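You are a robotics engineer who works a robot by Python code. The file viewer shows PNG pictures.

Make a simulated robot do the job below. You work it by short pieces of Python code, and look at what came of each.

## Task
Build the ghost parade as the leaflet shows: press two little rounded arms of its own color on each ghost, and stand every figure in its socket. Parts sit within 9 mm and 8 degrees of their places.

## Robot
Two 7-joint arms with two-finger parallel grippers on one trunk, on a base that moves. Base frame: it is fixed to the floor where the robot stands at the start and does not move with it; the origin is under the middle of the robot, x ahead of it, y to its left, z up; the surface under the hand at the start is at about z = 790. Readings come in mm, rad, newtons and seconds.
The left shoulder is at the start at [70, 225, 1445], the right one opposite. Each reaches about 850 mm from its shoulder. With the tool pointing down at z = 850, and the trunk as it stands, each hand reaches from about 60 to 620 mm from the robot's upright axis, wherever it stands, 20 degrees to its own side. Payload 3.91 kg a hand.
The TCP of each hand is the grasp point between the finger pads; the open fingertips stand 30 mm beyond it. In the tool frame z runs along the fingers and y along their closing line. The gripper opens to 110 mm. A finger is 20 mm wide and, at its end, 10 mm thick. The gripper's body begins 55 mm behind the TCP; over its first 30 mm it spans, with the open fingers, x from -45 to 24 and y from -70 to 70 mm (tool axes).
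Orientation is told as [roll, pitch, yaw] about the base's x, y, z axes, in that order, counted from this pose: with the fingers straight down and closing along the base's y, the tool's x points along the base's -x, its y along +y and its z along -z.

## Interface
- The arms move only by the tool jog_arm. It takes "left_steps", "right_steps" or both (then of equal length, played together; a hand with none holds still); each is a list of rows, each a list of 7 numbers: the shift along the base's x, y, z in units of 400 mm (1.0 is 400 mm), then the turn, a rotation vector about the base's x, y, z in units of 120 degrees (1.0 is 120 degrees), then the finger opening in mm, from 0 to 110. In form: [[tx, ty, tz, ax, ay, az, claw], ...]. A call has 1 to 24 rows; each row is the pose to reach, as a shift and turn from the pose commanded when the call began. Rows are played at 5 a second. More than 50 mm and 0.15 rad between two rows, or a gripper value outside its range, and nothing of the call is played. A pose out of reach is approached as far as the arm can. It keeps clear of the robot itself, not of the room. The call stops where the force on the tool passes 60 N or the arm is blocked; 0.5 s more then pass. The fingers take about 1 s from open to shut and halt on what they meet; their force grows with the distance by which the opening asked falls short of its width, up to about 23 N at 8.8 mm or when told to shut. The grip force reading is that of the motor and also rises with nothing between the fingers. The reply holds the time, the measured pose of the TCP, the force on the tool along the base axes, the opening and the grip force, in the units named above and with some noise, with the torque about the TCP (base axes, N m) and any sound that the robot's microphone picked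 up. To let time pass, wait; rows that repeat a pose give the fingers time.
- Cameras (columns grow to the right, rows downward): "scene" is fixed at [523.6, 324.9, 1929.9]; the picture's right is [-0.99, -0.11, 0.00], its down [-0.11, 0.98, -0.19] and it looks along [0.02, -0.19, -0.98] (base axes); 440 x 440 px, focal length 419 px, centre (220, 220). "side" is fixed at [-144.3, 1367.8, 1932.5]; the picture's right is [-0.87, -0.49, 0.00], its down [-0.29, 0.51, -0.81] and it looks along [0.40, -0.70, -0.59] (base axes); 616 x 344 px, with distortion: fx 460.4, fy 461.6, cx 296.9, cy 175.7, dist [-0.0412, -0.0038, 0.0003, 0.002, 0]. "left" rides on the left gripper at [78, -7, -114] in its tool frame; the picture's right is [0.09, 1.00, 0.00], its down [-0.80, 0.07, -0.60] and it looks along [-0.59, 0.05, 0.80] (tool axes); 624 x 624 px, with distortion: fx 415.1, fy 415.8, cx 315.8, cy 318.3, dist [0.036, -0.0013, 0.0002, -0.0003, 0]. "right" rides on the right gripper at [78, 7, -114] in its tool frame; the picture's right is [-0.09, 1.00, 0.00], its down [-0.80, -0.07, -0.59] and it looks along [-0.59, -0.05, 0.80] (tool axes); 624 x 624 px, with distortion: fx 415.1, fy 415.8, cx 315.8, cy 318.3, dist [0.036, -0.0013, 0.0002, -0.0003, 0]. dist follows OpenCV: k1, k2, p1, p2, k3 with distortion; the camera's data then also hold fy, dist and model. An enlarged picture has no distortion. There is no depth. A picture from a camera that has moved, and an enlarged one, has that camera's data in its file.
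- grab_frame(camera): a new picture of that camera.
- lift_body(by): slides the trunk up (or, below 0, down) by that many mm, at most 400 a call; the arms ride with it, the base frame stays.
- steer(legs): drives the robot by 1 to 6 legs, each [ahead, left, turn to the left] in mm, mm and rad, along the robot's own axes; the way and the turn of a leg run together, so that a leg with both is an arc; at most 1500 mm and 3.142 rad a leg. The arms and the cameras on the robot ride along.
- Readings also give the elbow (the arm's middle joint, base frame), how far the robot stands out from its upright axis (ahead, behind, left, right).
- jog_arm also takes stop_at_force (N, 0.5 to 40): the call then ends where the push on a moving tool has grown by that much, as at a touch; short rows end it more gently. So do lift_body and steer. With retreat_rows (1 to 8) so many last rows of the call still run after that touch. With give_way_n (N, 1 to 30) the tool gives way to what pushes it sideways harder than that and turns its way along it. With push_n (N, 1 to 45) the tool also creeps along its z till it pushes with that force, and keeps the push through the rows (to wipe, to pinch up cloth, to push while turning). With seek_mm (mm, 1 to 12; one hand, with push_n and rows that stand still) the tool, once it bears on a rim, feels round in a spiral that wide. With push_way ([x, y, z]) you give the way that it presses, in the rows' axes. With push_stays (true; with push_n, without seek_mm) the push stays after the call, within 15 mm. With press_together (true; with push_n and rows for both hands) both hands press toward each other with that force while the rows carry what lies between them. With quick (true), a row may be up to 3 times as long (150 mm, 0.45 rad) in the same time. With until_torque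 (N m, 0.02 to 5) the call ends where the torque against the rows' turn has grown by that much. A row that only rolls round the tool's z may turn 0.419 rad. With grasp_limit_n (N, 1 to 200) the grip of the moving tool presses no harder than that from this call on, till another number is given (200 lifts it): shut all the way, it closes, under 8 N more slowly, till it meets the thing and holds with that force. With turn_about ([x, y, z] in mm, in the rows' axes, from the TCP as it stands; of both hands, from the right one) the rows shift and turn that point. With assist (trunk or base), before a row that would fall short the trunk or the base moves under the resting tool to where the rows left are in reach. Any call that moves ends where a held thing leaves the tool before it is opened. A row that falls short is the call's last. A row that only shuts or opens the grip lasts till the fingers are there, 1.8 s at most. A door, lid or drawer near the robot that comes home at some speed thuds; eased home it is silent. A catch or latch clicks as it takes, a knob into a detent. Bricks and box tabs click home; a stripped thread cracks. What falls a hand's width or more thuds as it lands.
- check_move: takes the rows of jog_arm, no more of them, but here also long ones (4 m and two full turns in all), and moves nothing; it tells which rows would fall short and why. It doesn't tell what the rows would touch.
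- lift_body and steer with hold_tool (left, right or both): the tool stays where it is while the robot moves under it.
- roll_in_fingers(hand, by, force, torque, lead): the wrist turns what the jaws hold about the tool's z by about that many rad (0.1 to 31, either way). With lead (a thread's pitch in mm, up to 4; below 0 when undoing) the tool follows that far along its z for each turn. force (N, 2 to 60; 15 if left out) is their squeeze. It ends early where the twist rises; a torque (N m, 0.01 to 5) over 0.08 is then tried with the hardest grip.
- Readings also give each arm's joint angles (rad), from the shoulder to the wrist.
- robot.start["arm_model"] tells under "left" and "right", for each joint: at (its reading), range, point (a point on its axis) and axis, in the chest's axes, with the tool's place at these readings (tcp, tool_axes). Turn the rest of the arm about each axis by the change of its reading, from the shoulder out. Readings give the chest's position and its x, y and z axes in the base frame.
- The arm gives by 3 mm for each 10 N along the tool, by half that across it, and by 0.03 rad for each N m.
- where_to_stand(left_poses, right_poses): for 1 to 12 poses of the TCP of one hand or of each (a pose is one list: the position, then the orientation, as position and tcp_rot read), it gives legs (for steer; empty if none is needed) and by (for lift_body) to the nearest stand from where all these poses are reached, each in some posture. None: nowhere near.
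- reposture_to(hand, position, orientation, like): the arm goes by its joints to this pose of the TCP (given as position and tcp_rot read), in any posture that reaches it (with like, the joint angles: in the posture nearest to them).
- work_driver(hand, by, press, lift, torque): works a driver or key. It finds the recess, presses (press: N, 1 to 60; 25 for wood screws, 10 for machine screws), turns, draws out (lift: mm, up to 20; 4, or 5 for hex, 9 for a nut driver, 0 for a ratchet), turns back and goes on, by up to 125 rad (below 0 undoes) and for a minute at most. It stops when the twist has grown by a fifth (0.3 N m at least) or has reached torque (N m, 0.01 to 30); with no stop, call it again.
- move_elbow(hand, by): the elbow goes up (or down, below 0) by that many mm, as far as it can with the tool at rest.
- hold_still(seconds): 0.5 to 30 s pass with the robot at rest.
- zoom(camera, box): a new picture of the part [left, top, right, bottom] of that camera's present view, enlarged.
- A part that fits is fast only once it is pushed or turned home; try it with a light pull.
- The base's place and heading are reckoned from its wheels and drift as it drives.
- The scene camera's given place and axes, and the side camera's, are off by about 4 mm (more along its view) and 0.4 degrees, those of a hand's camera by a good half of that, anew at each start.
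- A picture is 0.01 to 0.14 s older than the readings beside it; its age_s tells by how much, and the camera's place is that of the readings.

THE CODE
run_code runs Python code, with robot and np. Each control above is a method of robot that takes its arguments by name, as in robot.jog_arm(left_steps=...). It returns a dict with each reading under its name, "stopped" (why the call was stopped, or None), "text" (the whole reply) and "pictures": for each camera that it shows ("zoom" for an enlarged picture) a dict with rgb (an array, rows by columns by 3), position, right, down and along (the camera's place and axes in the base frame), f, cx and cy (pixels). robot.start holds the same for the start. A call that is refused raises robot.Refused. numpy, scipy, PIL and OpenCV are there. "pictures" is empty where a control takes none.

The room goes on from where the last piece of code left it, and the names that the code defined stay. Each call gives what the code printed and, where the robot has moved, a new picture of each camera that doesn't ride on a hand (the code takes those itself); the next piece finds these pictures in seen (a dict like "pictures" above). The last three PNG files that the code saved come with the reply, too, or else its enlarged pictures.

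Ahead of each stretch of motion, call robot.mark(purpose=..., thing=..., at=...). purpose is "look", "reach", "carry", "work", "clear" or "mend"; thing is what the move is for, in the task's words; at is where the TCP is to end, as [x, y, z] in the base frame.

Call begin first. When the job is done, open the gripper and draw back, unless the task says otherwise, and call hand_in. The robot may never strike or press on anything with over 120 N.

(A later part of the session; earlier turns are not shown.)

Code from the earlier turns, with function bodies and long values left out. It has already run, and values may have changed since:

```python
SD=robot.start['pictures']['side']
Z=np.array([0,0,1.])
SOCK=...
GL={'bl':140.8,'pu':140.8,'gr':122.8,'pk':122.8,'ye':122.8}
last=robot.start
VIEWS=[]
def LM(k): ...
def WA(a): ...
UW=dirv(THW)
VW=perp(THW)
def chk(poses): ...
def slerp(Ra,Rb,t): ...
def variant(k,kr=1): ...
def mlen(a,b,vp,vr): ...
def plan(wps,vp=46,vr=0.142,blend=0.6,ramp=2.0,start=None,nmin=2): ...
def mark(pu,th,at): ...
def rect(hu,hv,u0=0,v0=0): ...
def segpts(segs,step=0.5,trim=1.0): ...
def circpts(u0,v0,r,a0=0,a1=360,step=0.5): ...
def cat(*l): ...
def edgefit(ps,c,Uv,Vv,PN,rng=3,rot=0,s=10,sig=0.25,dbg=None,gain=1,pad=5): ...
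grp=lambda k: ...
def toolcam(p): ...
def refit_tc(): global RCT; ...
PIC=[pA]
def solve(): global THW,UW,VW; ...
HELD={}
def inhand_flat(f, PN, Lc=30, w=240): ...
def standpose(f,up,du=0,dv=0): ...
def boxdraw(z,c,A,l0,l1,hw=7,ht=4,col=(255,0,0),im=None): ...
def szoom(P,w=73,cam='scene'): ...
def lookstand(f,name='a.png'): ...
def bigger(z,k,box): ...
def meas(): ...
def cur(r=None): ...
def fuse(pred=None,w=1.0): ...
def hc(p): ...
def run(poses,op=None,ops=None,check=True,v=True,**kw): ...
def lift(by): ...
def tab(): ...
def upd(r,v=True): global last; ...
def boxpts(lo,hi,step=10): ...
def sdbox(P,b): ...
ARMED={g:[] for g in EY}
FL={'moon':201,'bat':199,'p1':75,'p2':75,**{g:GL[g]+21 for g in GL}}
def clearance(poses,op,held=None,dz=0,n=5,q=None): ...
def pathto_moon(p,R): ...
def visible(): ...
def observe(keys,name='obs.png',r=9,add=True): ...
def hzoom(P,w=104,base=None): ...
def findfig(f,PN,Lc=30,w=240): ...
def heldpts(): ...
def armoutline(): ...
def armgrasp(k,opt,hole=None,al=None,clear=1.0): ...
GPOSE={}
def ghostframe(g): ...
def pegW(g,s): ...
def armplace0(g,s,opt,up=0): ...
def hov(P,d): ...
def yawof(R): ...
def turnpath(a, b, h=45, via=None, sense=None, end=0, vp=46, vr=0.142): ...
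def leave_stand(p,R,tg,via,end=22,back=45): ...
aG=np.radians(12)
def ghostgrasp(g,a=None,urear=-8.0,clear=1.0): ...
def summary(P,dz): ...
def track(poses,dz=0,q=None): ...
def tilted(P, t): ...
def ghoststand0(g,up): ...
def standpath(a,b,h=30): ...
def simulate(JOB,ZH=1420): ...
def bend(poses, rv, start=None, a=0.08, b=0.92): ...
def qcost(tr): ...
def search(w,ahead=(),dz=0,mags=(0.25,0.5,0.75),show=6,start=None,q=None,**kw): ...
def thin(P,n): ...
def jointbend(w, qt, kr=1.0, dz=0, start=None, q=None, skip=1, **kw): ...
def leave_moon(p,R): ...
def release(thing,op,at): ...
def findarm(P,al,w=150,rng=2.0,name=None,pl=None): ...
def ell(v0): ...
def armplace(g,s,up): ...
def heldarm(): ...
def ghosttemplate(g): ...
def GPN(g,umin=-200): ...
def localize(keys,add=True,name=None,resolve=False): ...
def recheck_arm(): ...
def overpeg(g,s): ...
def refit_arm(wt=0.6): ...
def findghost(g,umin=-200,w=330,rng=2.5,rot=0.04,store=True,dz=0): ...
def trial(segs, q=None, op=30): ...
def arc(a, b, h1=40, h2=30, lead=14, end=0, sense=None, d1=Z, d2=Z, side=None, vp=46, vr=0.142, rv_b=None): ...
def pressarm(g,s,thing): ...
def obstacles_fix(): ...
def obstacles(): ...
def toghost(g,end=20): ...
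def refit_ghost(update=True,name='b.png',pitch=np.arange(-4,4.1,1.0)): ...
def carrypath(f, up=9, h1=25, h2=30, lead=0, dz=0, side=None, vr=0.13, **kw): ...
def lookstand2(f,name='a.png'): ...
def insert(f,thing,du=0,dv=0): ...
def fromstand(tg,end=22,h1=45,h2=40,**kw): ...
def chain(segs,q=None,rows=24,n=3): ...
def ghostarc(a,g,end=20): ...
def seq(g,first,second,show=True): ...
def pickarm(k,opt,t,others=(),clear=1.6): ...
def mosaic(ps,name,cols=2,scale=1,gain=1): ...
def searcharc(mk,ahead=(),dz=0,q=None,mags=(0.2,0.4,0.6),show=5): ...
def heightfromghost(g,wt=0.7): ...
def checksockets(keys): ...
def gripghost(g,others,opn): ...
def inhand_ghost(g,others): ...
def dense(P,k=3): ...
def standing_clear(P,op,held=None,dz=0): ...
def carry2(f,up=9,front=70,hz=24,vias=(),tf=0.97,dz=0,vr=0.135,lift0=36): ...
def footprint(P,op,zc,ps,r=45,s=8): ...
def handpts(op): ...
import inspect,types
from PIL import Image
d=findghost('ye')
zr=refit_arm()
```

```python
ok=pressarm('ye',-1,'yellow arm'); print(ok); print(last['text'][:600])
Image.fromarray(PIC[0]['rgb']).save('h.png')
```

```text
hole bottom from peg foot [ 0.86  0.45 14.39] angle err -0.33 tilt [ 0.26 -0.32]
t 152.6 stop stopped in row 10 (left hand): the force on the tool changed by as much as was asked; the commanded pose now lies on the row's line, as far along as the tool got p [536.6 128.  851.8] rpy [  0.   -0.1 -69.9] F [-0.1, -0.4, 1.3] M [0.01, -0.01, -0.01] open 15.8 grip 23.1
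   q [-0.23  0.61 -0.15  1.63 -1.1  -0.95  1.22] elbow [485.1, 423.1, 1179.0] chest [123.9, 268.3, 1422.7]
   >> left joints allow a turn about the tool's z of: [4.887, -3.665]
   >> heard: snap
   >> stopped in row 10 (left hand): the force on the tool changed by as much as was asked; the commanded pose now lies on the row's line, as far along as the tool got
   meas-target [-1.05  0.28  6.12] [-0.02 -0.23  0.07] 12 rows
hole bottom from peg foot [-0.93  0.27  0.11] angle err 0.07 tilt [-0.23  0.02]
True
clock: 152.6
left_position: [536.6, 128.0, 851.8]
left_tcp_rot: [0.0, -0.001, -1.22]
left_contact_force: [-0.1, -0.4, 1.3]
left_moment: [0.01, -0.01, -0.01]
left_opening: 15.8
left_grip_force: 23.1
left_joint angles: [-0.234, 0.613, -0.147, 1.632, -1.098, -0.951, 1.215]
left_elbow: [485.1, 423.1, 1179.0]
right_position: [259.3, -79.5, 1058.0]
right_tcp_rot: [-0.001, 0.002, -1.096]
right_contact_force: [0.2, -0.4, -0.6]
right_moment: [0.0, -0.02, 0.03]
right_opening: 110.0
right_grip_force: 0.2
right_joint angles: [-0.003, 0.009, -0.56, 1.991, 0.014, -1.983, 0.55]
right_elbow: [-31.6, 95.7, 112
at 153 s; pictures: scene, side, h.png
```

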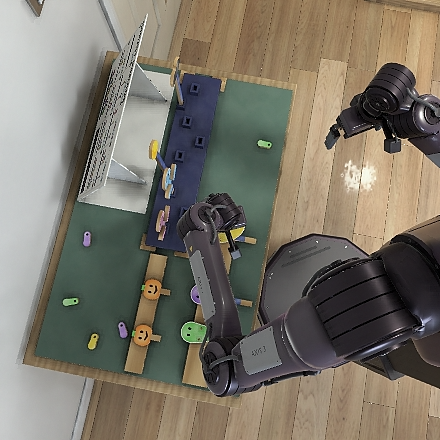

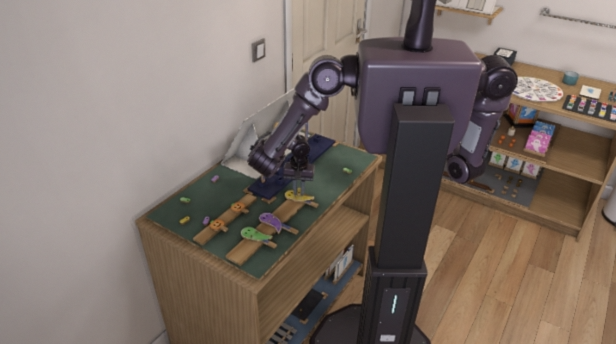

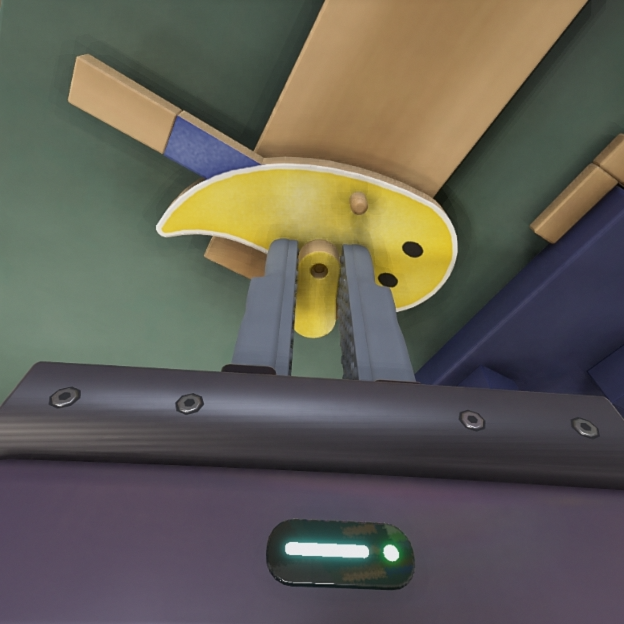

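```python
ARMED.setdefault('ye',[]).append(-1); findghost('ye'); 
c=armgrasp('ye1','B'); d_=armplace0('ye',1,'B'); print(c[0],yawof(c[1]),d_[0],yawof(d_[1]),yawof(cur()[1]))
for side in [None,[-25,0,0]]:
    P1=arc(cur(),c,h1=60,h2=40,end=72,side=side)
    standing_clear(P1,28); q=clearance(P1,28); chk(P1)
```

```text
ghost ye off [-0.89  0.36] turn 0.19 score 0.4
[838.66 440.05 832.44] -1.7530837535503174 [539.23 158.85 852.54] -2.1047492300719535 -1.2200986772162854
standing: [('pk', (18.7, 3.3)), ('pk_arms', (28.1, 3.0)), ('pk_stem', (35.0, 3.0)), ('bl_arms', (69.8, 2.7)), ('bl', (86.4, 2.3))]
clear: [('fing', 'ye_arm-1', 6.6, 0), ('fing', 'ye_pegs', 8.9, 0), ('fing', 'ye_tail', 14.1, 0), ('fing', 'ye', 14.1, 0), ('fing', 'ye_top', 14.2, 0)] | my ik err 0.0 q [-0.36  1.22 -0.1   0.74 -1.01  0.11  0.07] rows 13
every row is in reach
standing: [('pk', (29.9, 3.3)), ('pk_arms', (32.9, 3.3)), ('pk_stem', (44.5, 2.7)), ('bl_arms', (71.9, 0.7)), ('bl', (88.1, 0.0))]
clear: [('fing', 'ye_arm-1', 6.6, 0), ('fing', 'ye_pegs', 8.9, 0), ('fing', 'ye_tail', 14.1, 0), ('fing', 'ye', 14.1, 0), ('fing', 'ye_top', 14.2, 0)] | my ik err 0.0 q [-0.35  1.19 -0.03  0.72 -1.04  0.05  0.01] rows 13
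every row is in reach
at 153 s; pictures: scene, side, 649_zoom.png
```

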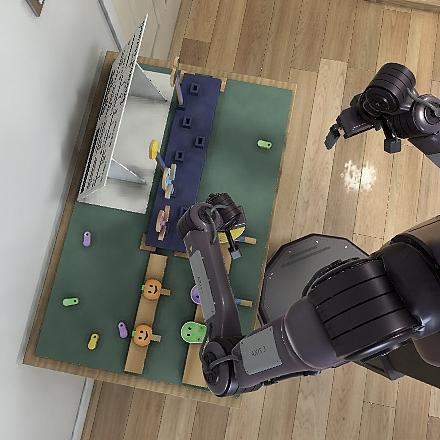

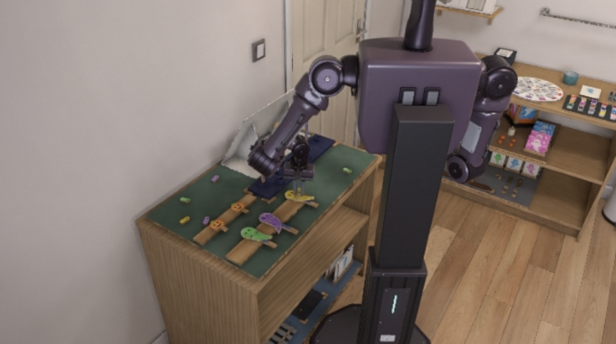

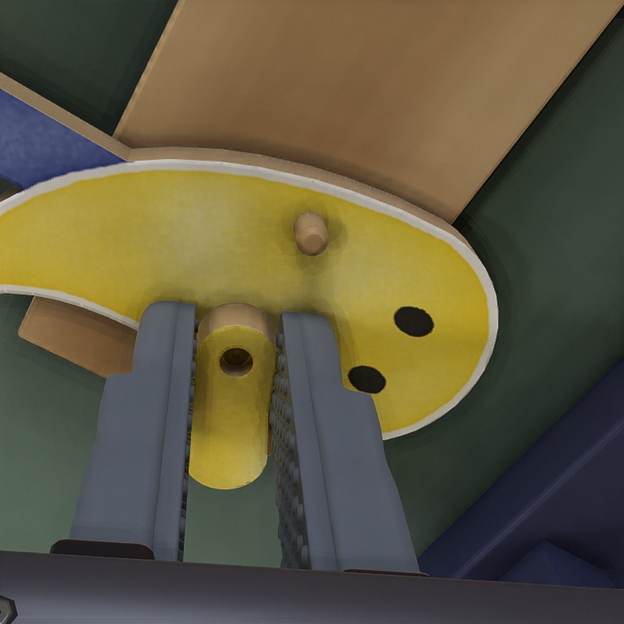

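```python
P1=arc(cur(),c,h1=50,h2=24,end=72,side=[-30,10,0]); standing_clear(P1,28)
P2=arc(hov(c,50),d_,lead=0,h1=20,h2=50,end=12.5,side=[-30,10,0]); standing_clear(P2,16)
chain([(P1,0,28),([hov(c,22),c],-50,28),(P2,0,16),(ghostarc(d_,'ye'),0,58)])
```

```text
standing: [('pk_arms', (30.1, 3.3)), ('pk', (36.9, 3.3)), ('pk_stem', (49.2, 2.7)), ('bl_arms', (72.0, 0.0)), ('bl', (88.1, 0.0))]
standing: [('pk_arms', (28.8, 7.0)), ('pk', (38.5, 7.3)), ('pk_stem', (51.3, 7.7)), ('bl_arms', (75.3, 9.0)), ('bl', (90.7, 9.3))]
clear: [('fing', 'ye_arm-1', 6.6, 0), ('fing', 'ye_pegs', 8.9, 0), ('fing', 'ye_tail', 14.1, 0)] | my ik err 0.0 q [-0.35  1.19 -0.02  0.71 -1.05  0.04  0.  ] rows 13
clear: [('fing', 'table', 1.0, 1), ('fing', 'ye1', 5.5, 1), ('fing', 'pu2', 37.5, 1)] | my ik err 0.0 q [-0.17  1.14 -0.16  0.57 -1.03  0.03 -0.08] rows 2
clear: [('fing', 'ye_pegs', 5.6, 11), ('fing', 'ye_arm-1', 6.2, 11), ('fing', 'ye', 13.5, 11)] | my ik err 0.0 q [-0.28  0.81 -0.24  1.72 -1.07 -0.8   0.48] rows 12
clear: [('fing', 'ye_arm-1', 6.2, 17), ('fing', 'ye', 12.2, 17), ('fing', 'ye_top', 12.7, 17)] | my ik err 0.0 q [ 0.07  0.93 -0.52  1.45 -1.2  -0.41  2.55] rows 18
every row is in reach
at 153 s; pictures: scene, side
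```

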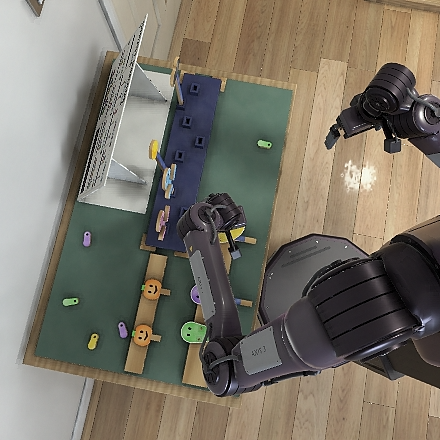

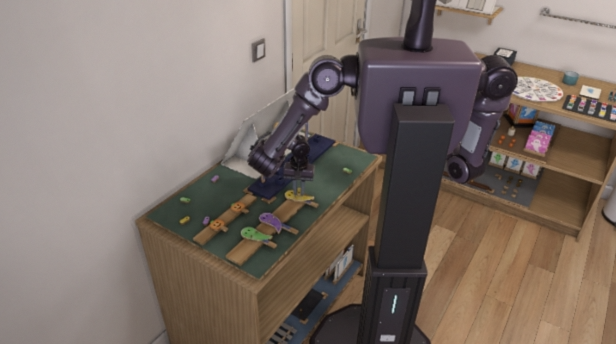

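```python
HELD.clear(); release('yellow arm',27,cur()[0]+14*Z)
mark('reach','yellow arm',c[0])
P1=arc(cur(),c,h1=50,h2=24,end=72,side=[-30,10,0])
r=run(P1,ops=[27]*3+[30]*(len(P1)-3))
r=lift(-50); fuse()
print(visible()); Image.fromarray(PIC[0]['rgb']).save('h.png')
```

```text
released 26.6 [0.6, -0.1, 2.5] 153.3
t 156.5 stop None p [839.2 442.4 905. ] rpy [  -0.1    0.1 -100.4] F [0.6, 0.3, 0.3] M [-0.01, -0.01, 0.0] open 30.4 grip 0.0
   q [-0.41  1.17  0.09  0.74 -1.06  0.   -0.02] elbow [588.7, 462.3, 1309.3] chest [124.4, 270.5, 1423.2]
   >> left joints allow a turn about the tool's z of: [3.491, -6.283]
   meas-target [0.78 1.87 0.32] [ 0.06 -0.03  0.01] 13 rows
t 157.7 stop None p [840.5 441.  856. ] rpy [   0.1    0.  -100.4] F [-0.4, -0.8, 0.0] M [0.03, -0.04, -0.02] open 30.4 grip 0.0
   q [-0.42  1.18  0.08  0.74 -1.06  0.01 -0.01] elbow [588.3, 461.8, 1262.7] chest [124.2, 270.6, 1373.3]
[('pk1', [555.0, 283.0]), ('ye1', [315.0, 257.0]), ('pu2', [188.0, 332.0]), ('p1L', [41.0, 310.0]), ('p1R', [54.0, 338.0])]
at 158 s; pictures: scene, side, h.png
```

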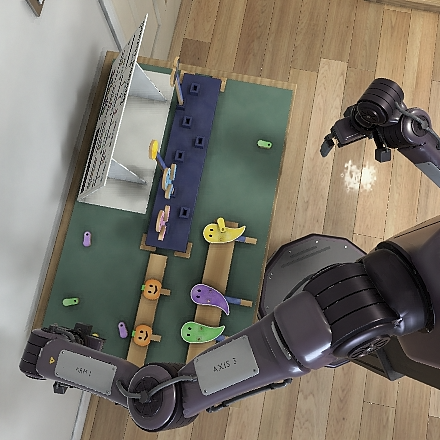

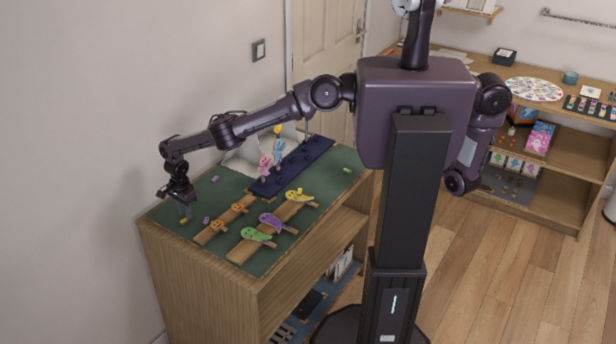

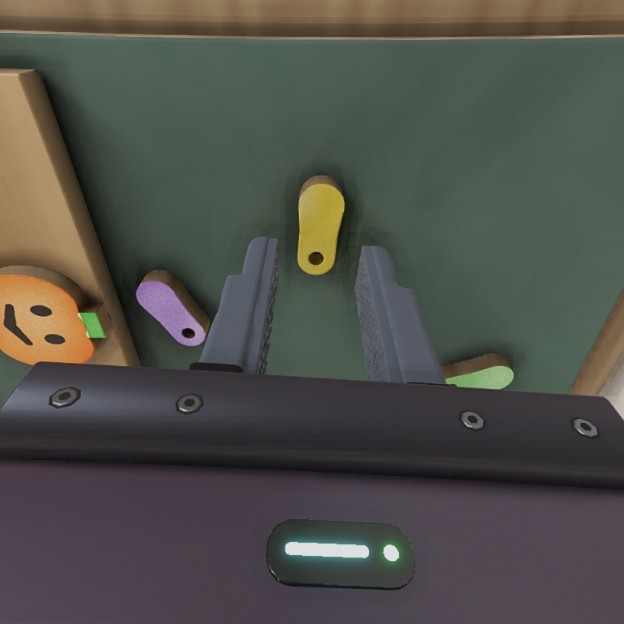

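```python
localize(['ye1','pu2','p1L','p1R'],add=True,resolve=True,name='a.png')
pickarm('ye1','B',0,others=['pu2','p1L','p1R'] if False else ())
print(visible())
```

```text
ye1 off [ 0.27 -0.28  0.  ] area 29.2
pu2 off [ 0.07 -0.58  0.  ] area 32.7
p1L off [-0.11 -0.44  0.  ] area 42.4
p1R off [-0.07 -0.55  0.  ] area 43.1
rms 0.43 mount [-1.21 -2.35 -1.58] [-0.23  0.11  0.05] +- [0.21 0.32 0.36] T [ -5.24 -13.36] -1.077 z [811.44 821.53 821.58 839.73] +- 0.4
view noise 0.47 0.082 last [-0.13  0.08 -0.18]
localize [-0.2   0.15 -0.29] [ 0.01 -0.01 -0.02] rms 0.22
arm off [ 0.11 -0.26] turn -0.17 score 0.481
from [ 0.86  2.54 22.27]
t 160.1 stop None p [836.9 439.8 832.9] rpy [  -0.1    0.  -100.4] F [0.2, -0.2, -0.3] M [0.02, 0.0, 0.0] open 15.4 grip 23.4
   q [-0.27  1.13 -0.03  0.64 -1.04 -0.01 -0.07] elbow [586.8, 451.0, 1244.0] chest [124.6, 270.3, 1373.3]
   >> left joints allow a turn about the tool's z of: [3.665, -6.283]
   meas-target [-2.23 -0.31 -0.01] [0.02 0.03 0.28] 6 rows
arm off [-0.64  0.76] turn 0.59 score 0.362
hole top in tool [-1.09  0.08 21.6 ] dir [ 1.   -0.01  0.  ]
[('pk1', [590.0, 307.0]), ('ye1', [320.0, 280.0]), ('pu2', [179.0, 360.0]), ('p1L', [12.0, 339.0]), ('p1R', [29.0, 369.0])]
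at 160 s; pictures: scene, side, a.png, b.png
```

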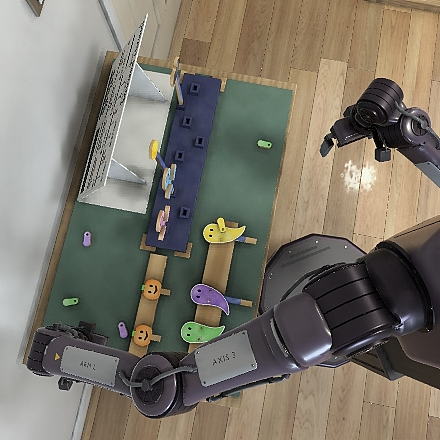

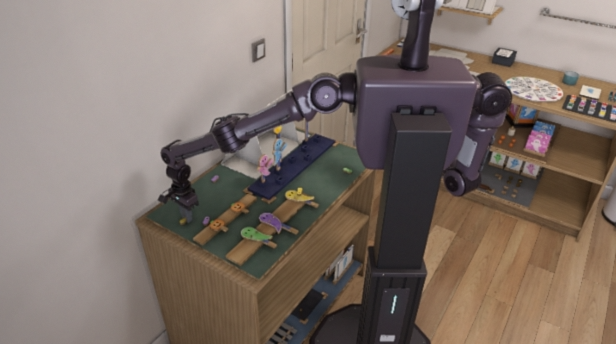

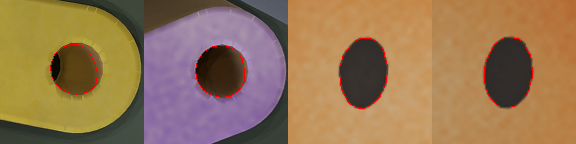

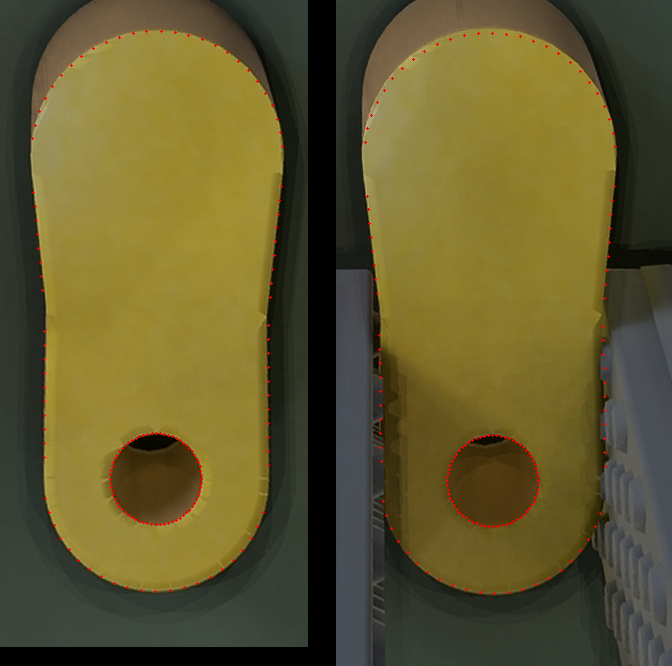

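```python
refit_arm(); 
tgt=armplace('ye',1,0); mark('carry','yellow arm',tgt[0]+12.5*Z)
r=lift(50)
P2=arc(cur(),tgt,lead=0,h1=12,h2=50,end=12.5,side=[-30,10,0]); m=standing_clear(P2,16,heldarm()); clearance(P2,16,heldarm())
assert m>20
r=run(P2); fuse(); print(visible()); Image.fromarray(PIC[0]['rgb']).save('h.png')
```

```text
in hand: depth 1.7 shift [ 0.02 -0.01  0.09] score 0.386 e [-0.46  0.02 20.58]
t 161.3 stop None p [838.8 438.7 882.8] rpy [  -0.1    0.  -100.4] F [-0.1, -0.6, 0.6] M [-0.05, -0.03, 0.01] open 15.4 grip 22.6
   q [-0.27  1.13 -0.03  0.64 -1.04 -0.01 -0.07] elbow [585.9, 446.8, 1292.1] chest [126.1, 269.6, 1422.5]
standing: [('pk_arms', (27.2, 7.0)), ('pk', (38.8, 7.3)), ('pk_stem', (51.4, 7.7)), ('bl_arms', (75.3, 9.0)), ('bl', (90.8, 9.3))]
clear: [('held', 'ye_pegs', 4.5, 11), ('fing', 'ye_arm-1', 4.7, 11), ('fing', 'ye_pegs', 5.1, 11), ('held', 'ye_arm-1', 6.0, 11), ('held', 'ye', 12.5, 11)] | my ik err 0.0 q [-0.28  0.8  -0.24  1.72 -1.08 -0.82  0.48] rows 12
t 164.9 stop None p [537.1 157.  865.3] rpy [  -0.1   -0.2 -121.2] F [-0.1, 0.0, 0.1] M [0.04, 0.02, 0.01] open 15.4 grip 22.9
   q [-0.3   0.78 -0.21  1.74 -1.09 -0.83  0.47] elbow [519.4, 447.5, 1210.3] chest [123.4, 269.4, 1422.2]
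   >> left joints allow a turn about the tool's z of: [3.84, -4.363]
   meas-target [-1.98 -0.44  0.64] [-0.12  0.19 -0.08] 12 rows
[('eyeL', [394.0, 235.0]), ('eyeR', [403.0, 267.0])]
at 165 s; pictures: scene, side, h.png
```

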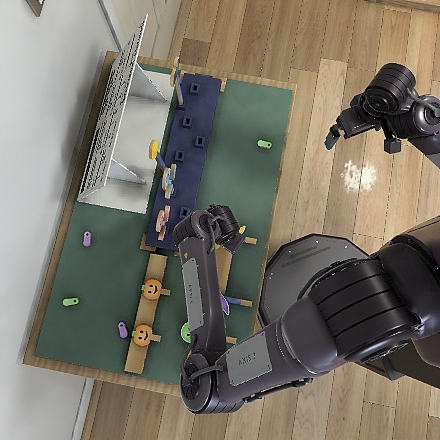

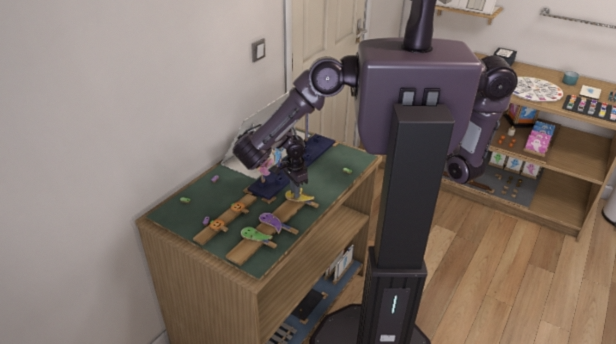

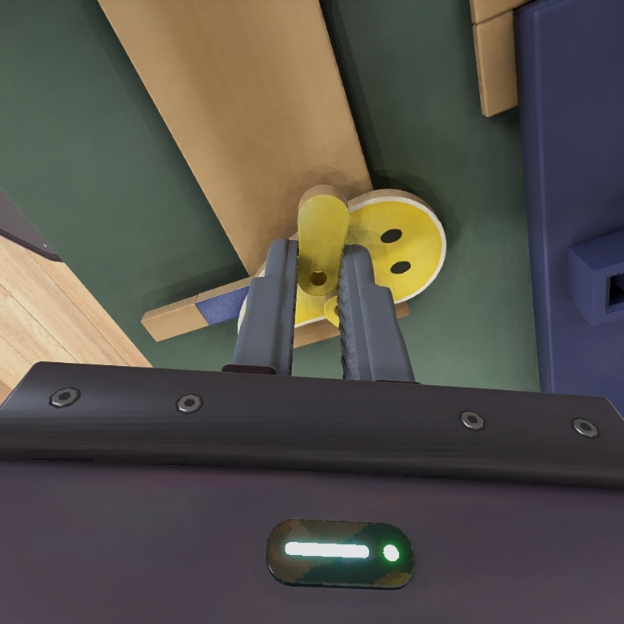

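```python
g0=GPOSE['ye']; print(g0)
findghost('ye'); heightfromghost('ye'); d=findghost('ye'); heightfromghost('ye'); d=findghost('ye'); zr=refit_arm(); zr=refit_arm(); overpeg('ye',1)
print(GPOSE['ye'],cur()[0]-meas()[0])
mosaic([d,zr['rgb']],'a.png')
```

```text
(array([565.76, 140.87, 821.54]), np.float64(-0.09762059027847488))
ghost ye off [-0.64  0.16] turn -0.14 score 0.333
height from outline 0.97 [0.31 0.32 0.33 0.34 0.34]
ghost ye off [-0.   -0.39] turn -0.08 score 0.341
height from outline 0.29 [0.31 0.33 0.34 0.34 0.33]
ghost ye off [-0.03 -0.11] turn 0.02 score 0.341
in hand: depth 0.25 shift [0.05 0.01 0.04] score 0.304 e [-0.31  0.01 20.43]
in hand: depth 0.1 shift [-0.   -0.    0.01] score 0.301 e [-0.28  0.01 20.37]
hole bottom from peg foot [-1.38 -0.1  14.24] angle err 0.16 tilt [0.19 0.12]
(array([565.08, 140.53, 821.54]), np.float64(-0.10104537387552996)) [0.   0.   0.89]
at 165 s; pictures: a.png
```

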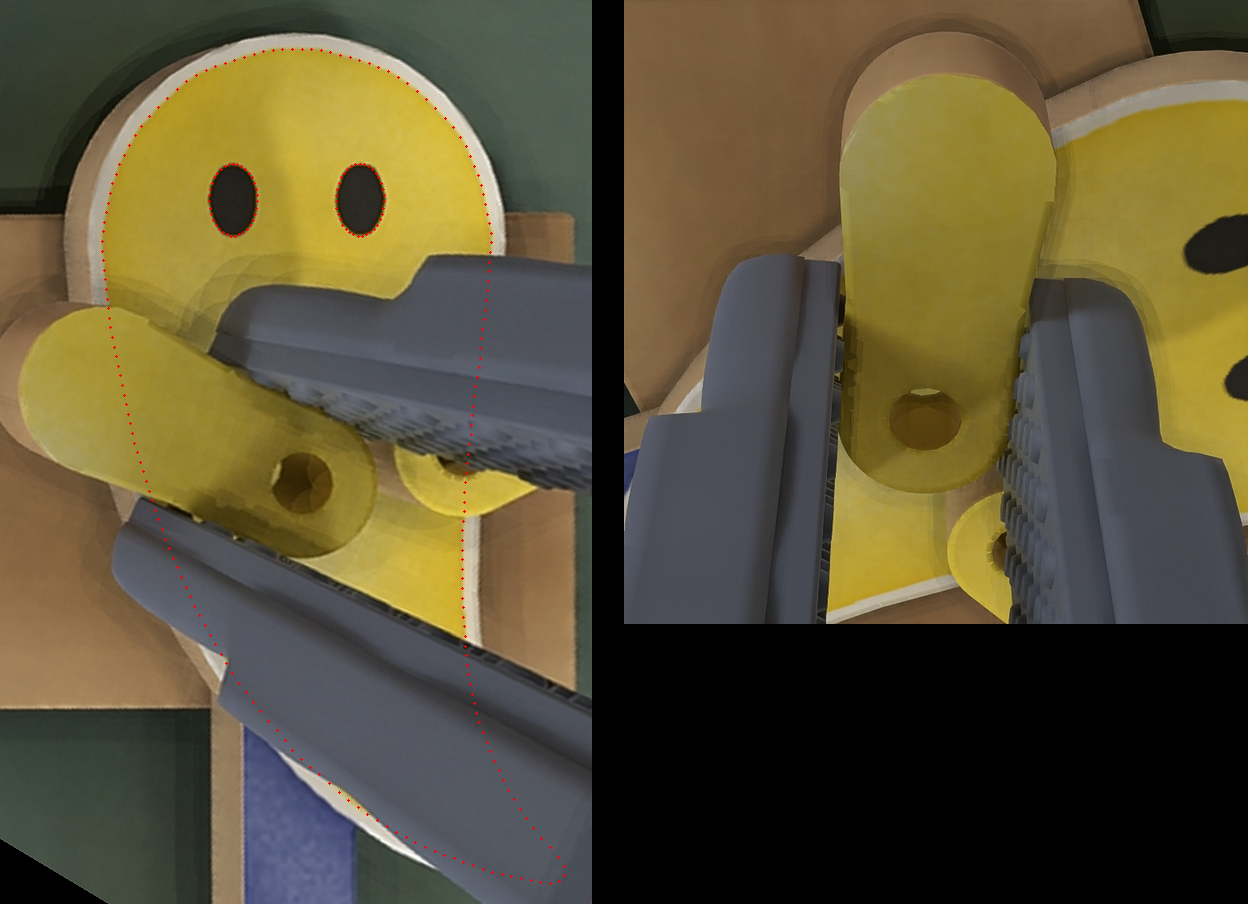

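```python
clearance([armplace('ye',1,0)],16); clearance([armplace('ye',1,0)],26)
ok=pressarm('ye',1,'yellow arm'); print(ok)
Image.fromarray(PIC[0]['rgb']).save('h.png')
```

```text
clear: [('fing', 'ye_pegs', 0.0, 0), ('fing', 'ye', 0.4, 0), ('fing', 'ye_tail', 0.4, 0), ('fing', 'ye_stem', 0.4, 0), ('fing', 'ye_arm-1', 3.5, 0)] | my ik err 0.0 q [-0.28  0.77 -0.24  1.68 -1.04 -0.82  0.4 ] rows 1
clear: [('fing', 'ye', 0.4, 0), ('fing', 'ye_tail', 0.4, 0), ('fing', 'ye_stem', 0.4, 0), ('fing', 'ye_top', 2.8, 0), ('fing', 'ye_arm-1', 3.5, 0)] | my ik err 0.0 q [-0.28  0.77 -0.24  1.68 -1.04 -0.82  0.4 ] rows 1
hole bottom from peg foot [-1.38 -0.1  14.24] angle err 0.16 tilt [0.19 0.12]
t 167.4 stop stopped in row 10 (left hand): the force on the tool changed by as much as was asked; the commanded pose now lies on the row's line, as far along as the tool got p [539.5 156.5 851.1] rpy [  -0.1   -0.1 -121.2] F [-0.4, -0.2, 0.8] M [0.02, -0.01, 0.0] open 15.4 grip 22.8
   q [-0.29  0.78 -0.23  1.7  -1.03 -0.82  0.41] elbow [516.4, 441.6, 1207.3] chest [123.3, 269.1, 1422.2]
   >> left joints allow a turn about the tool's z of: [3.84, -4.189]
   >> heard: snap
   >> stopped in row 10 (left hand): the force on the tool changed by as much as was asked; the commanded pose now lies on the row's line, as far along as the tool got
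   meas-target [ 1.49 -0.5   5.67] [-0.11  0.04  0.12] 12 rows
hole bottom from peg foot [ 1.47 -0.56 -0.33] angle err 0.12 tilt [0.04 0.11]
True
at 167 s; pictures: scene, side, h.png
```

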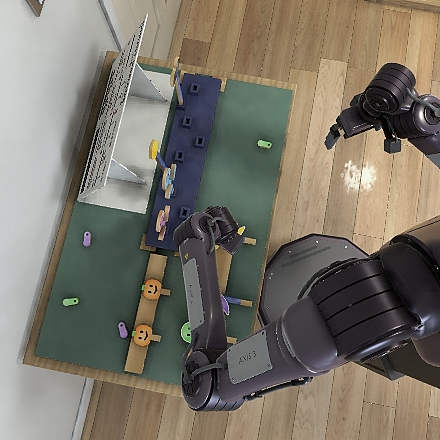

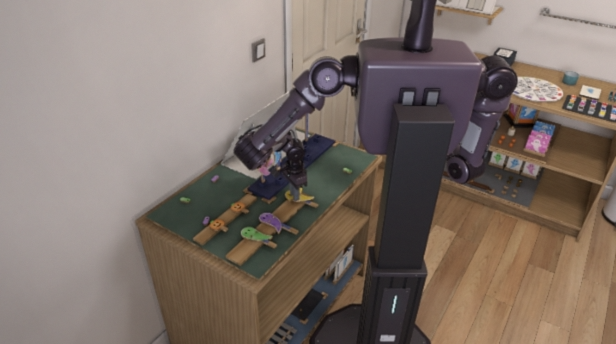

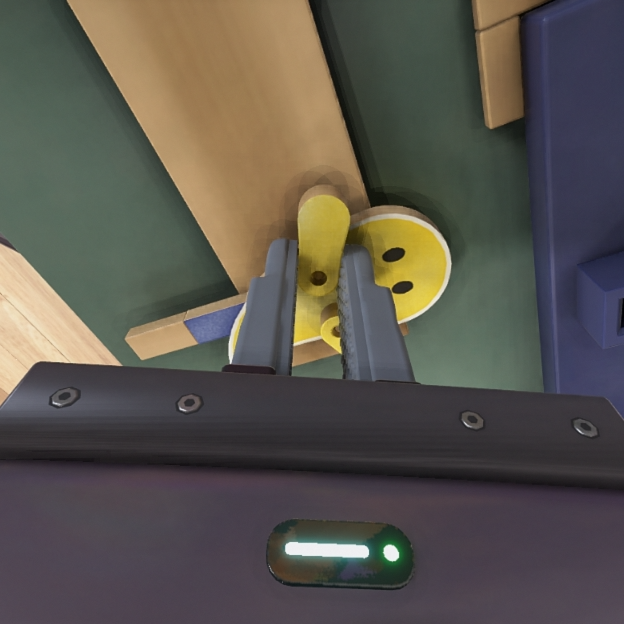

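```python
ARMED['ye'].append(1); findghost('ye'); HELD.clear()
P_=toghost('ye'); standing_clear(P_,60); q=clearance(P_,60); chk(P_)
gg=ghostgrasp('ye'); standing_clear([gg,gg],60); print(gg[0],np.degrees(aG))
```

```text
ghost ye off [ 1.28 -0.76] turn -0.98 score 0.343
standing: [('bl_arms', (33.1, 17.0)), ('pk_arms', (33.2, 15.7)), ('pk', (35.5, 17.0)), ('pk_stem', (37.3, 17.0)), ('bl', (44.7, 17.0))]
clear: [('fing', 'ye_arm-1', 6.2, 17), ('fing', 'ye_arm1', 6.2, 17), ('fing', 'ye', 12.5, 17), ('fing', 'ye_top', 13.4, 17), ('fing', 'ye_tail', 14.0, 0)] | my ik err 0.0 q [ 0.09  0.93 -0.54  1.44 -1.21 -0.41  2.54] rows 18
every row is in reach
standing: [('bl_arms', (33.1, 1.0)), ('pk_arms', (33.2, 0.0)), ('pk', (36.0, 1.0)), ('pk_stem', (37.7, 0.0)), ('bl', (48.2, 0.0))]
[573.16 138.96 843.26] 12.000000000000002
at 167 s; pictures: scene, side, 691_zoom.png
```

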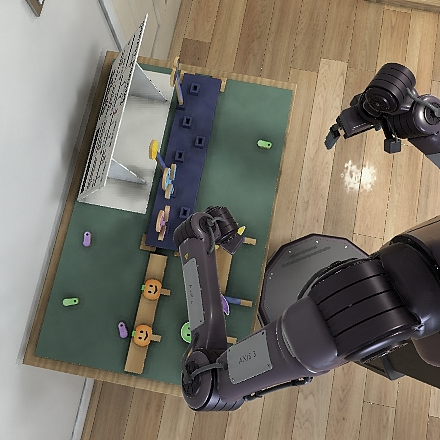

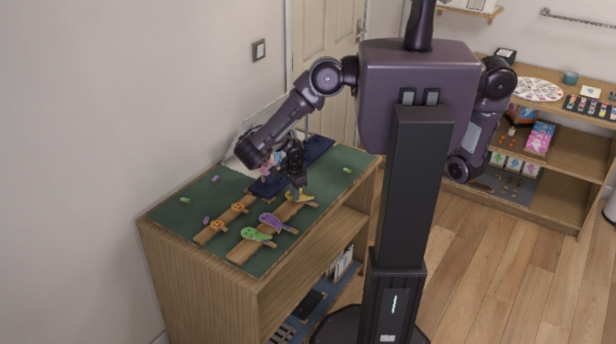

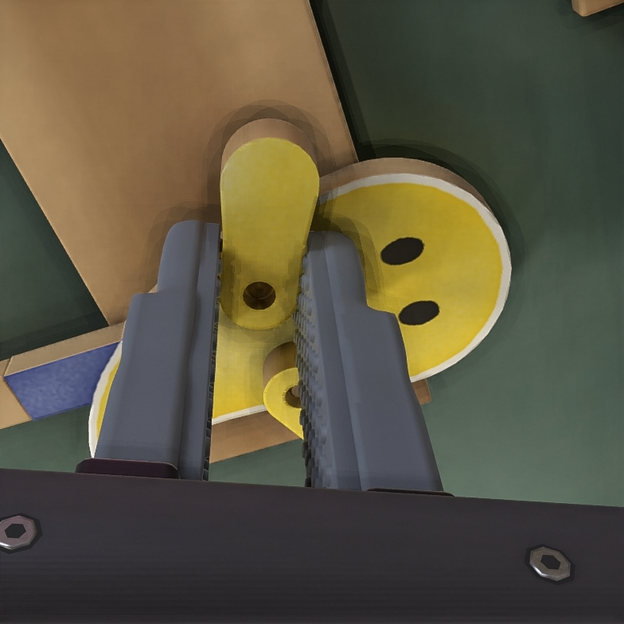

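```python
release('yellow arm',26,cur()[0]+14*Z)
mark('reach','yellow ghost',ghostgrasp('ye')[0]); P_=toghost('ye'); r=run(P_,ops=[26]+[60]*(len(P_)-1)); fuse()
print(visible()); Image.fromarray(PIC[0]['rgb']).save('h.png')
```

```text
released 26.6 [-0.5, -0.1, -0.5] 168.4
t 172.3 stop None p [576.7 138.6 864.6] rpy [ 0.  12.1 -6.9] F [-0.9, 0.1, 0.0] M [0.01, 0.05, -0.02] open 60.5 grip 0.1
   q [-0.01  0.85 -0.35  1.45 -1.28 -0.51  2.48] elbow [556.1, 396.0, 1217.6] chest [123.9, 268.9, 1422.5]
   >> left joints allow a turn about the tool's z of: [5.76, -0.698]
   meas-target [-0.41  0.21  0.75] [-0.02  0.14 -0.11] 18 rows
[('epkL', [572.0, 243.0]), ('epkR', [535.0, 241.0]), ('eyeL', [340.0, 247.0]), ('eyeR', [302.0, 245.0])]
at 172 s; pictures: scene, side, h.png
```

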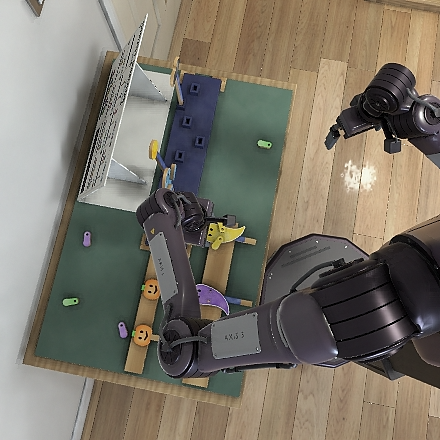

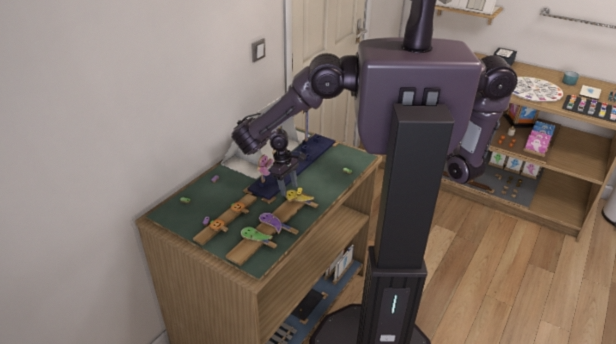

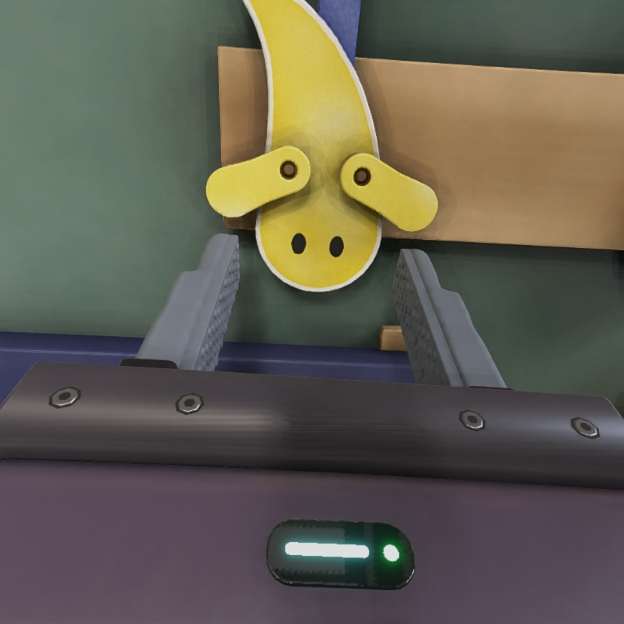

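```python
ok=gripghost('ye',[],60); print(ok)
if ok:
    inhand_ghost('ye',[])
    P_=carry2('ye',front=70); print(len(P_), P_[-1][0]); clearance(P_,48,heldpts(),n=7); standing_clear(P_,48,heldpts()); chk(P_)
```

```text
height from outline 0.83 [0.33 0.36 0.39 0.4  0.39]
ghost ye off [-0.23 -0.13] turn -0.38 score 0.4
rail edge -3.2 from [ 3.94 -0.1  20.86]
clear: [('fing', 'rail1', 1.5, 4), ('fing', 'ye_arm-1', 1.8, 4), ('fing', 'ye_arm1', 1.8, 4), ('fing', 'ye', 4.0, 2), ('fing', 'ye_top', 9.0, 2), ('fing', 'table', 10.4, 4)] | my ik err 0.0 q [ 0.07  0.87 -0.51  1.38 -1.18 -0.45  2.47] rows 5
t 173.7 stop None p [572.6 138.3 842. ] rpy [-0.1 12.1 -7.1] F [1.3, 0.5, 1.3] M [-0.06, -0.03, 0.04] open 60.4 grip 0.0
   q [ 0.    0.82 -0.38  1.38 -1.22 -0.52  2.42] elbow [550.2, 392.9, 1213.8] chest [123.7, 269.0, 1422.5]
   >> left joints allow a turn about the tool's z of: [5.76, -3.84]
   meas-target [-0.09  0.35 -1.02] [-0.03  0.1   0.07] 5 rows
t 174.9 stop None p [572.6 138.1 842. ] rpy [ 0.  12.2 -7. ] F [0.2, -0.9, 2.2] M [0.03, -0.01, -0.01] open 50.6 grip 22.9
   q [ 0.01  0.82 -0.38  1.38 -1.23 -0.52  2.42] elbow [549.1, 393.0, 1213.4] chest [123.4, 268.9, 1422.5]
   >> left joints allow a turn about the tool's z of: [5.76, -3.84]
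   meas-target [-0.7   0.06 -0.88] [0.03 0.14 0.14] 1 rows
True
height from outline 0.4 [0.32 0.36 0.38 0.38 0.36]
ghost ye off [-0.89  0.22] turn -0.59 score 0.385
tab end in tool [122.06   1.44  52.04] h [-0.98 -0.01 -0.21]
17 [645.53 -59.45 979.  ]
clear: [('held', 'rail1', 4.1, 0), ('fing', 'rail1', 4.9, 0), ('held', 's_ye', 9.0, 16), ('held', 'bl_arms', 13.0, 16), ('fing', 'table', 14.0, 0), ('fing', 'moon', 16.0, 16), ('held', 'table', 16.1, 0)] | my ik err 0.0 q [ 0.92  0.57 -1.78  1.29 -0.41 -1.74  2.72] rows 17
standing: [('bl_arms', (13.0, 15.0)), ('moon', (16.0, 16.0)), ('moon_stem', (19.4, 16.0)), ('bl', (27.0, 15.7)), ('pk_arms', (34.2, 0.0))]
every row is in reach
at 175 s; pictures: scene, side, b.png
```

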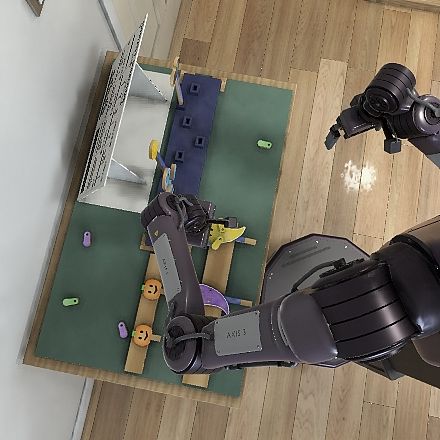

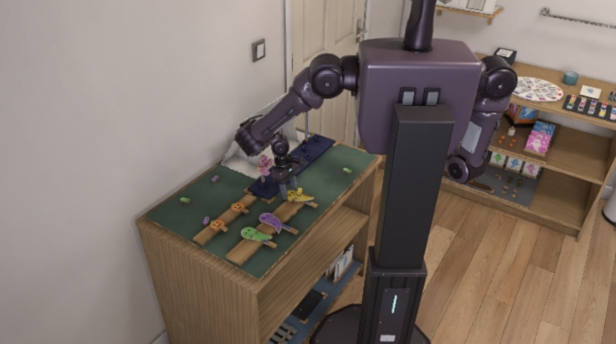

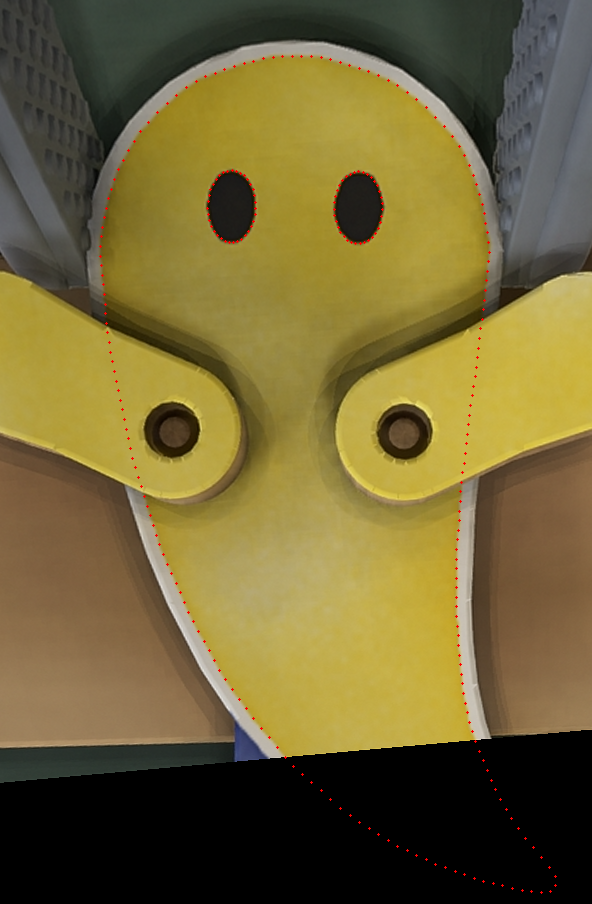

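```python
S=[standpose('ye',z) for z in (9,0,-10,-20)]
standing_clear(S,51,heldpts()); standing_clear(S[-1:]*2,68); standing_clear(S[-1:]*2,62)
print({k:((LM('s_'+k)-LM('s_ye'))@np.c_[UW,VW,Z]).round(1) for k in SOCK}); print(FL, GL)
```

```text
standing: [('bl_arms', (13.0, 0.0)), ('moon', (16.0, 0.0)), ('moon_stem', (18.7, 0.0)), ('bl', (27.0, 0.0)), ('bl_stem', (50.0, 0.0))]
standing: [('bl_arms', (7.1, 1.0)), ('moon_stem', (17.0, 0.0)), ('moon', (22.4, 1.0)), ('bl', (23.3, 0.0)), ('bl_stem', (44.8, 0.0))]
standing: [('bl_arms', (9.7, 0.0)), ('moon_stem', (17.2, 1.0)), ('moon', (22.4, 1.0)), ('bl', (25.9, 0.0)), ('bl_stem', (47.7, 0.0))]
{'pk': array([  0.1, 204.5,   0. ]), 'p1': array([-45.9, 153.4,   0. ]), 'bl': array([  0.2, 102. ,   0. ]), 'moon': array([28.1, 51.5,  0. ]), 'ye': array([0., 0., 0.]), 'p2': array([-45.7, -50.6,   0. ]), 'pu': array([   0.1, -101.5,    0. ]), 'bat': array([  28.1, -152.9,    0. ]), 'gr': array([   0.2, -203.4,    0. ])}
{'moon': 201, 'bat': 199, 'p1': 75, 'p2': 75, 'bl': 161.8, 'pu': 161.8, 'gr': 143.8, 'pk': 143.8, 'ye': 143.8} {'bl': 140.8, 'pu': 140.8, 'gr': 122.8, 'pk': 122.8, 'ye': 122.8}
at 175 s; pictures: none, as the robot has not moved
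```

```python
mark('carry','yellow ghost',P_[-1][0]); r=run(P_); fuse()
refit_ghost(); lookstand2('ye')
```

```text
t 178.8 stop None p [646.5 -59.5 979.7] rpy [ -1.8 -78.   -3.7] F [0.1, 0.7, -0.2] M [-0.03, 0.0, -0.05] open 50.7 grip 22.9
   q [ 0.93  0.58 -1.8   1.33 -0.34 -1.76  2.66] elbow [580.3, 196.6, 1263.1] chest [124.6, 267.3, 1421.0]
   >> left joints allow a turn about the tool's z of: [2.443, -1.745]
   meas-target [0.77 0.55 0.23] [ 0.26 -0.13  0.11] 17 rows
pitch scores [0.34 0.36 0.38 0.39 0.4  0.39 0.38 0.36 0.34] best 0.01 shift [-0.08  0.   -0.1 ]
tab (u,v,z) [0.94 1.28 9.27] lean [-0.1  -0.27]
Traceback (most recent call last):
  File "code73", line 14, in lookstand2
    z2=szoom(s+10*Z,73 if cam=='scene' else 102,cam); z2['rgb']=np.clip(z2['rgb']*1.5,0,255).astype(np.uint8); u,v=proj(z2,s+10*Z).astype(int)
  File "code35", line 11, in szoom
    i=0 if cam=='scene' else 1; base=fc(S if i==0 else SD,i); u,v=proj(base,P)
                                     ~~^^^^^^^^^^^^^^^^^^^^^
  File "code21", line 17, in fc
    q=corr(p,CAL['cams'][i]); return setcam(q,T2W(q['position']),rotm([0,0,1],CAL['T'][2])@camR(q))
  File "code9", line 23, in corr
    q=dict(p); R=Rot.from_rotvec(c[3:]); q['position']=np.array(p['position'])+c[:3]
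TypeError: unhashable type: 'numpy.ndarray'
at 179 s; pictures: scene, side, b.png
```

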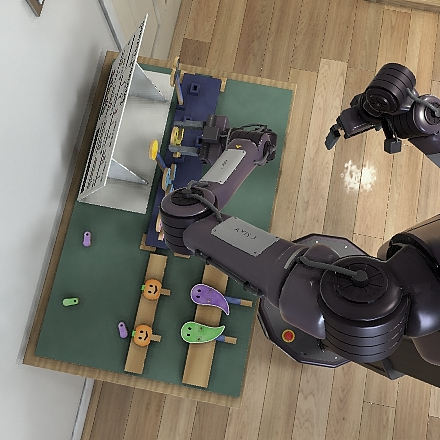

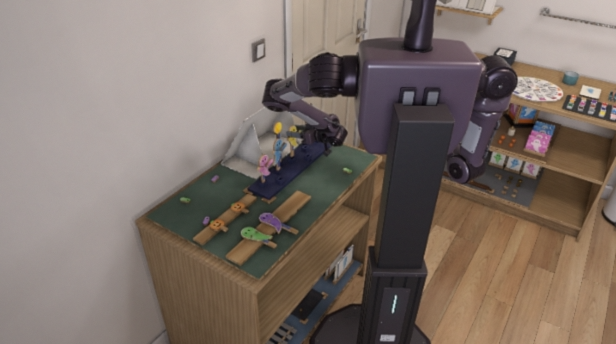

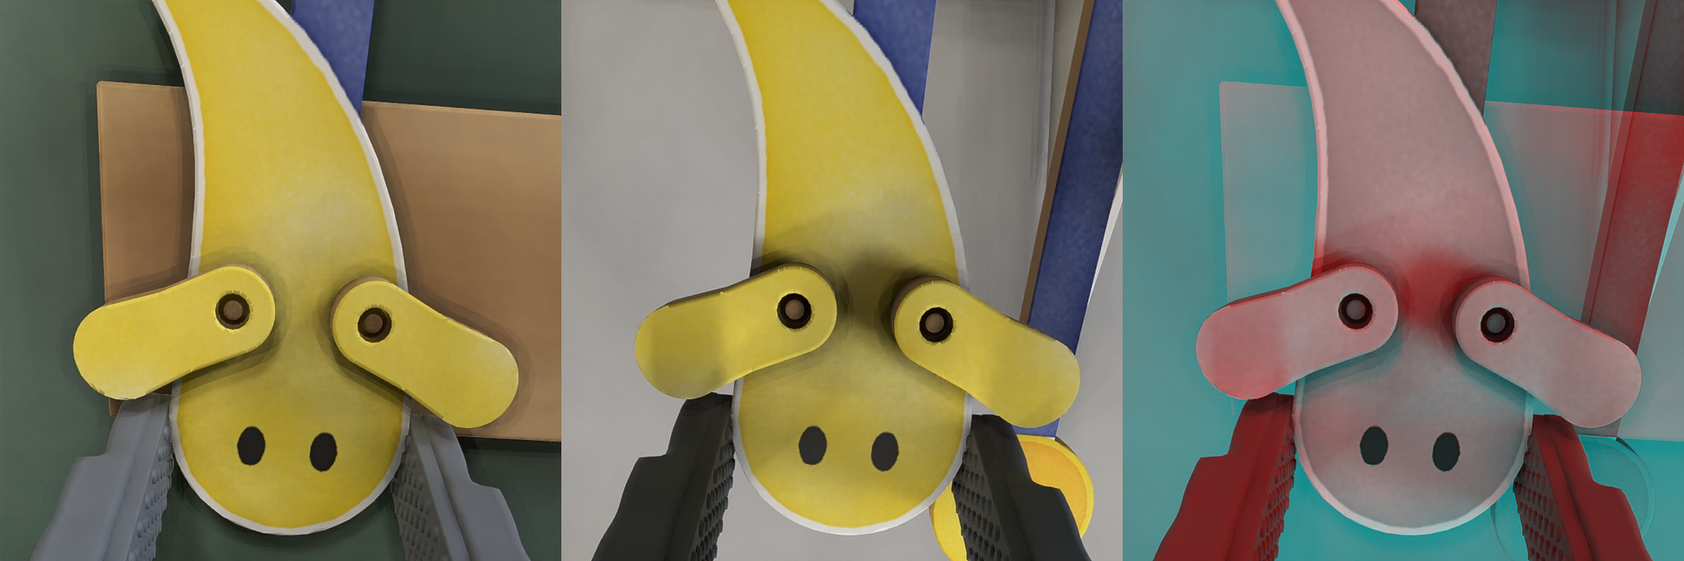

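```python
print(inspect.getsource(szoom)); print(type(SD),SD['position'] if isinstance(SD,dict) else None)
S=robot.start['pictures']['scene']
import dis,builtins
used=set()
def gl(code):
    for i in dis.get_instructions(code):
        if i.opname=='LOAD_GLOBAL': used.add(i.argval)
    for c_ in code.co_consts:
        if isinstance(c_,types.CodeType): gl(c_)
for k,v in list(globals().items()):
    if isinstance(v,types.FunctionType) and v.__code__.co_filename.startswith('code'): gl(v.__code__)
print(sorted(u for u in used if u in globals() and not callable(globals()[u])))
lookstand2('ye')
```

```text
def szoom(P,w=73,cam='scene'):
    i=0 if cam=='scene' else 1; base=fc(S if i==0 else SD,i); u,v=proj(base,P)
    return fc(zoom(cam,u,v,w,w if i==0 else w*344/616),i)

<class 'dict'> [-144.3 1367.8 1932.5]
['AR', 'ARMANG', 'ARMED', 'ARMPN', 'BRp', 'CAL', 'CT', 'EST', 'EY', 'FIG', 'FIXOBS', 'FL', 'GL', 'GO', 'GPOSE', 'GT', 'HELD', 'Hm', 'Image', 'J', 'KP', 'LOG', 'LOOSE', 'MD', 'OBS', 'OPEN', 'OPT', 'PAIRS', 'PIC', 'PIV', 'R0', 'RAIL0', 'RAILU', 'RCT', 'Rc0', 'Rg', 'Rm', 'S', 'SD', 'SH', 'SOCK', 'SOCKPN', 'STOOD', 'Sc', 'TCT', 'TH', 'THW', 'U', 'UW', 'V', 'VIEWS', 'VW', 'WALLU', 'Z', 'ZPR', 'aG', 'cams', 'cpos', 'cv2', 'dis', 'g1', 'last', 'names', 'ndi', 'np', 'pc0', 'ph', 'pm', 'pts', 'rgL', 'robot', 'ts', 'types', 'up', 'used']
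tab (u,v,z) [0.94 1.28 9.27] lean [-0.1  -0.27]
at 179 s; pictures: a.png
```

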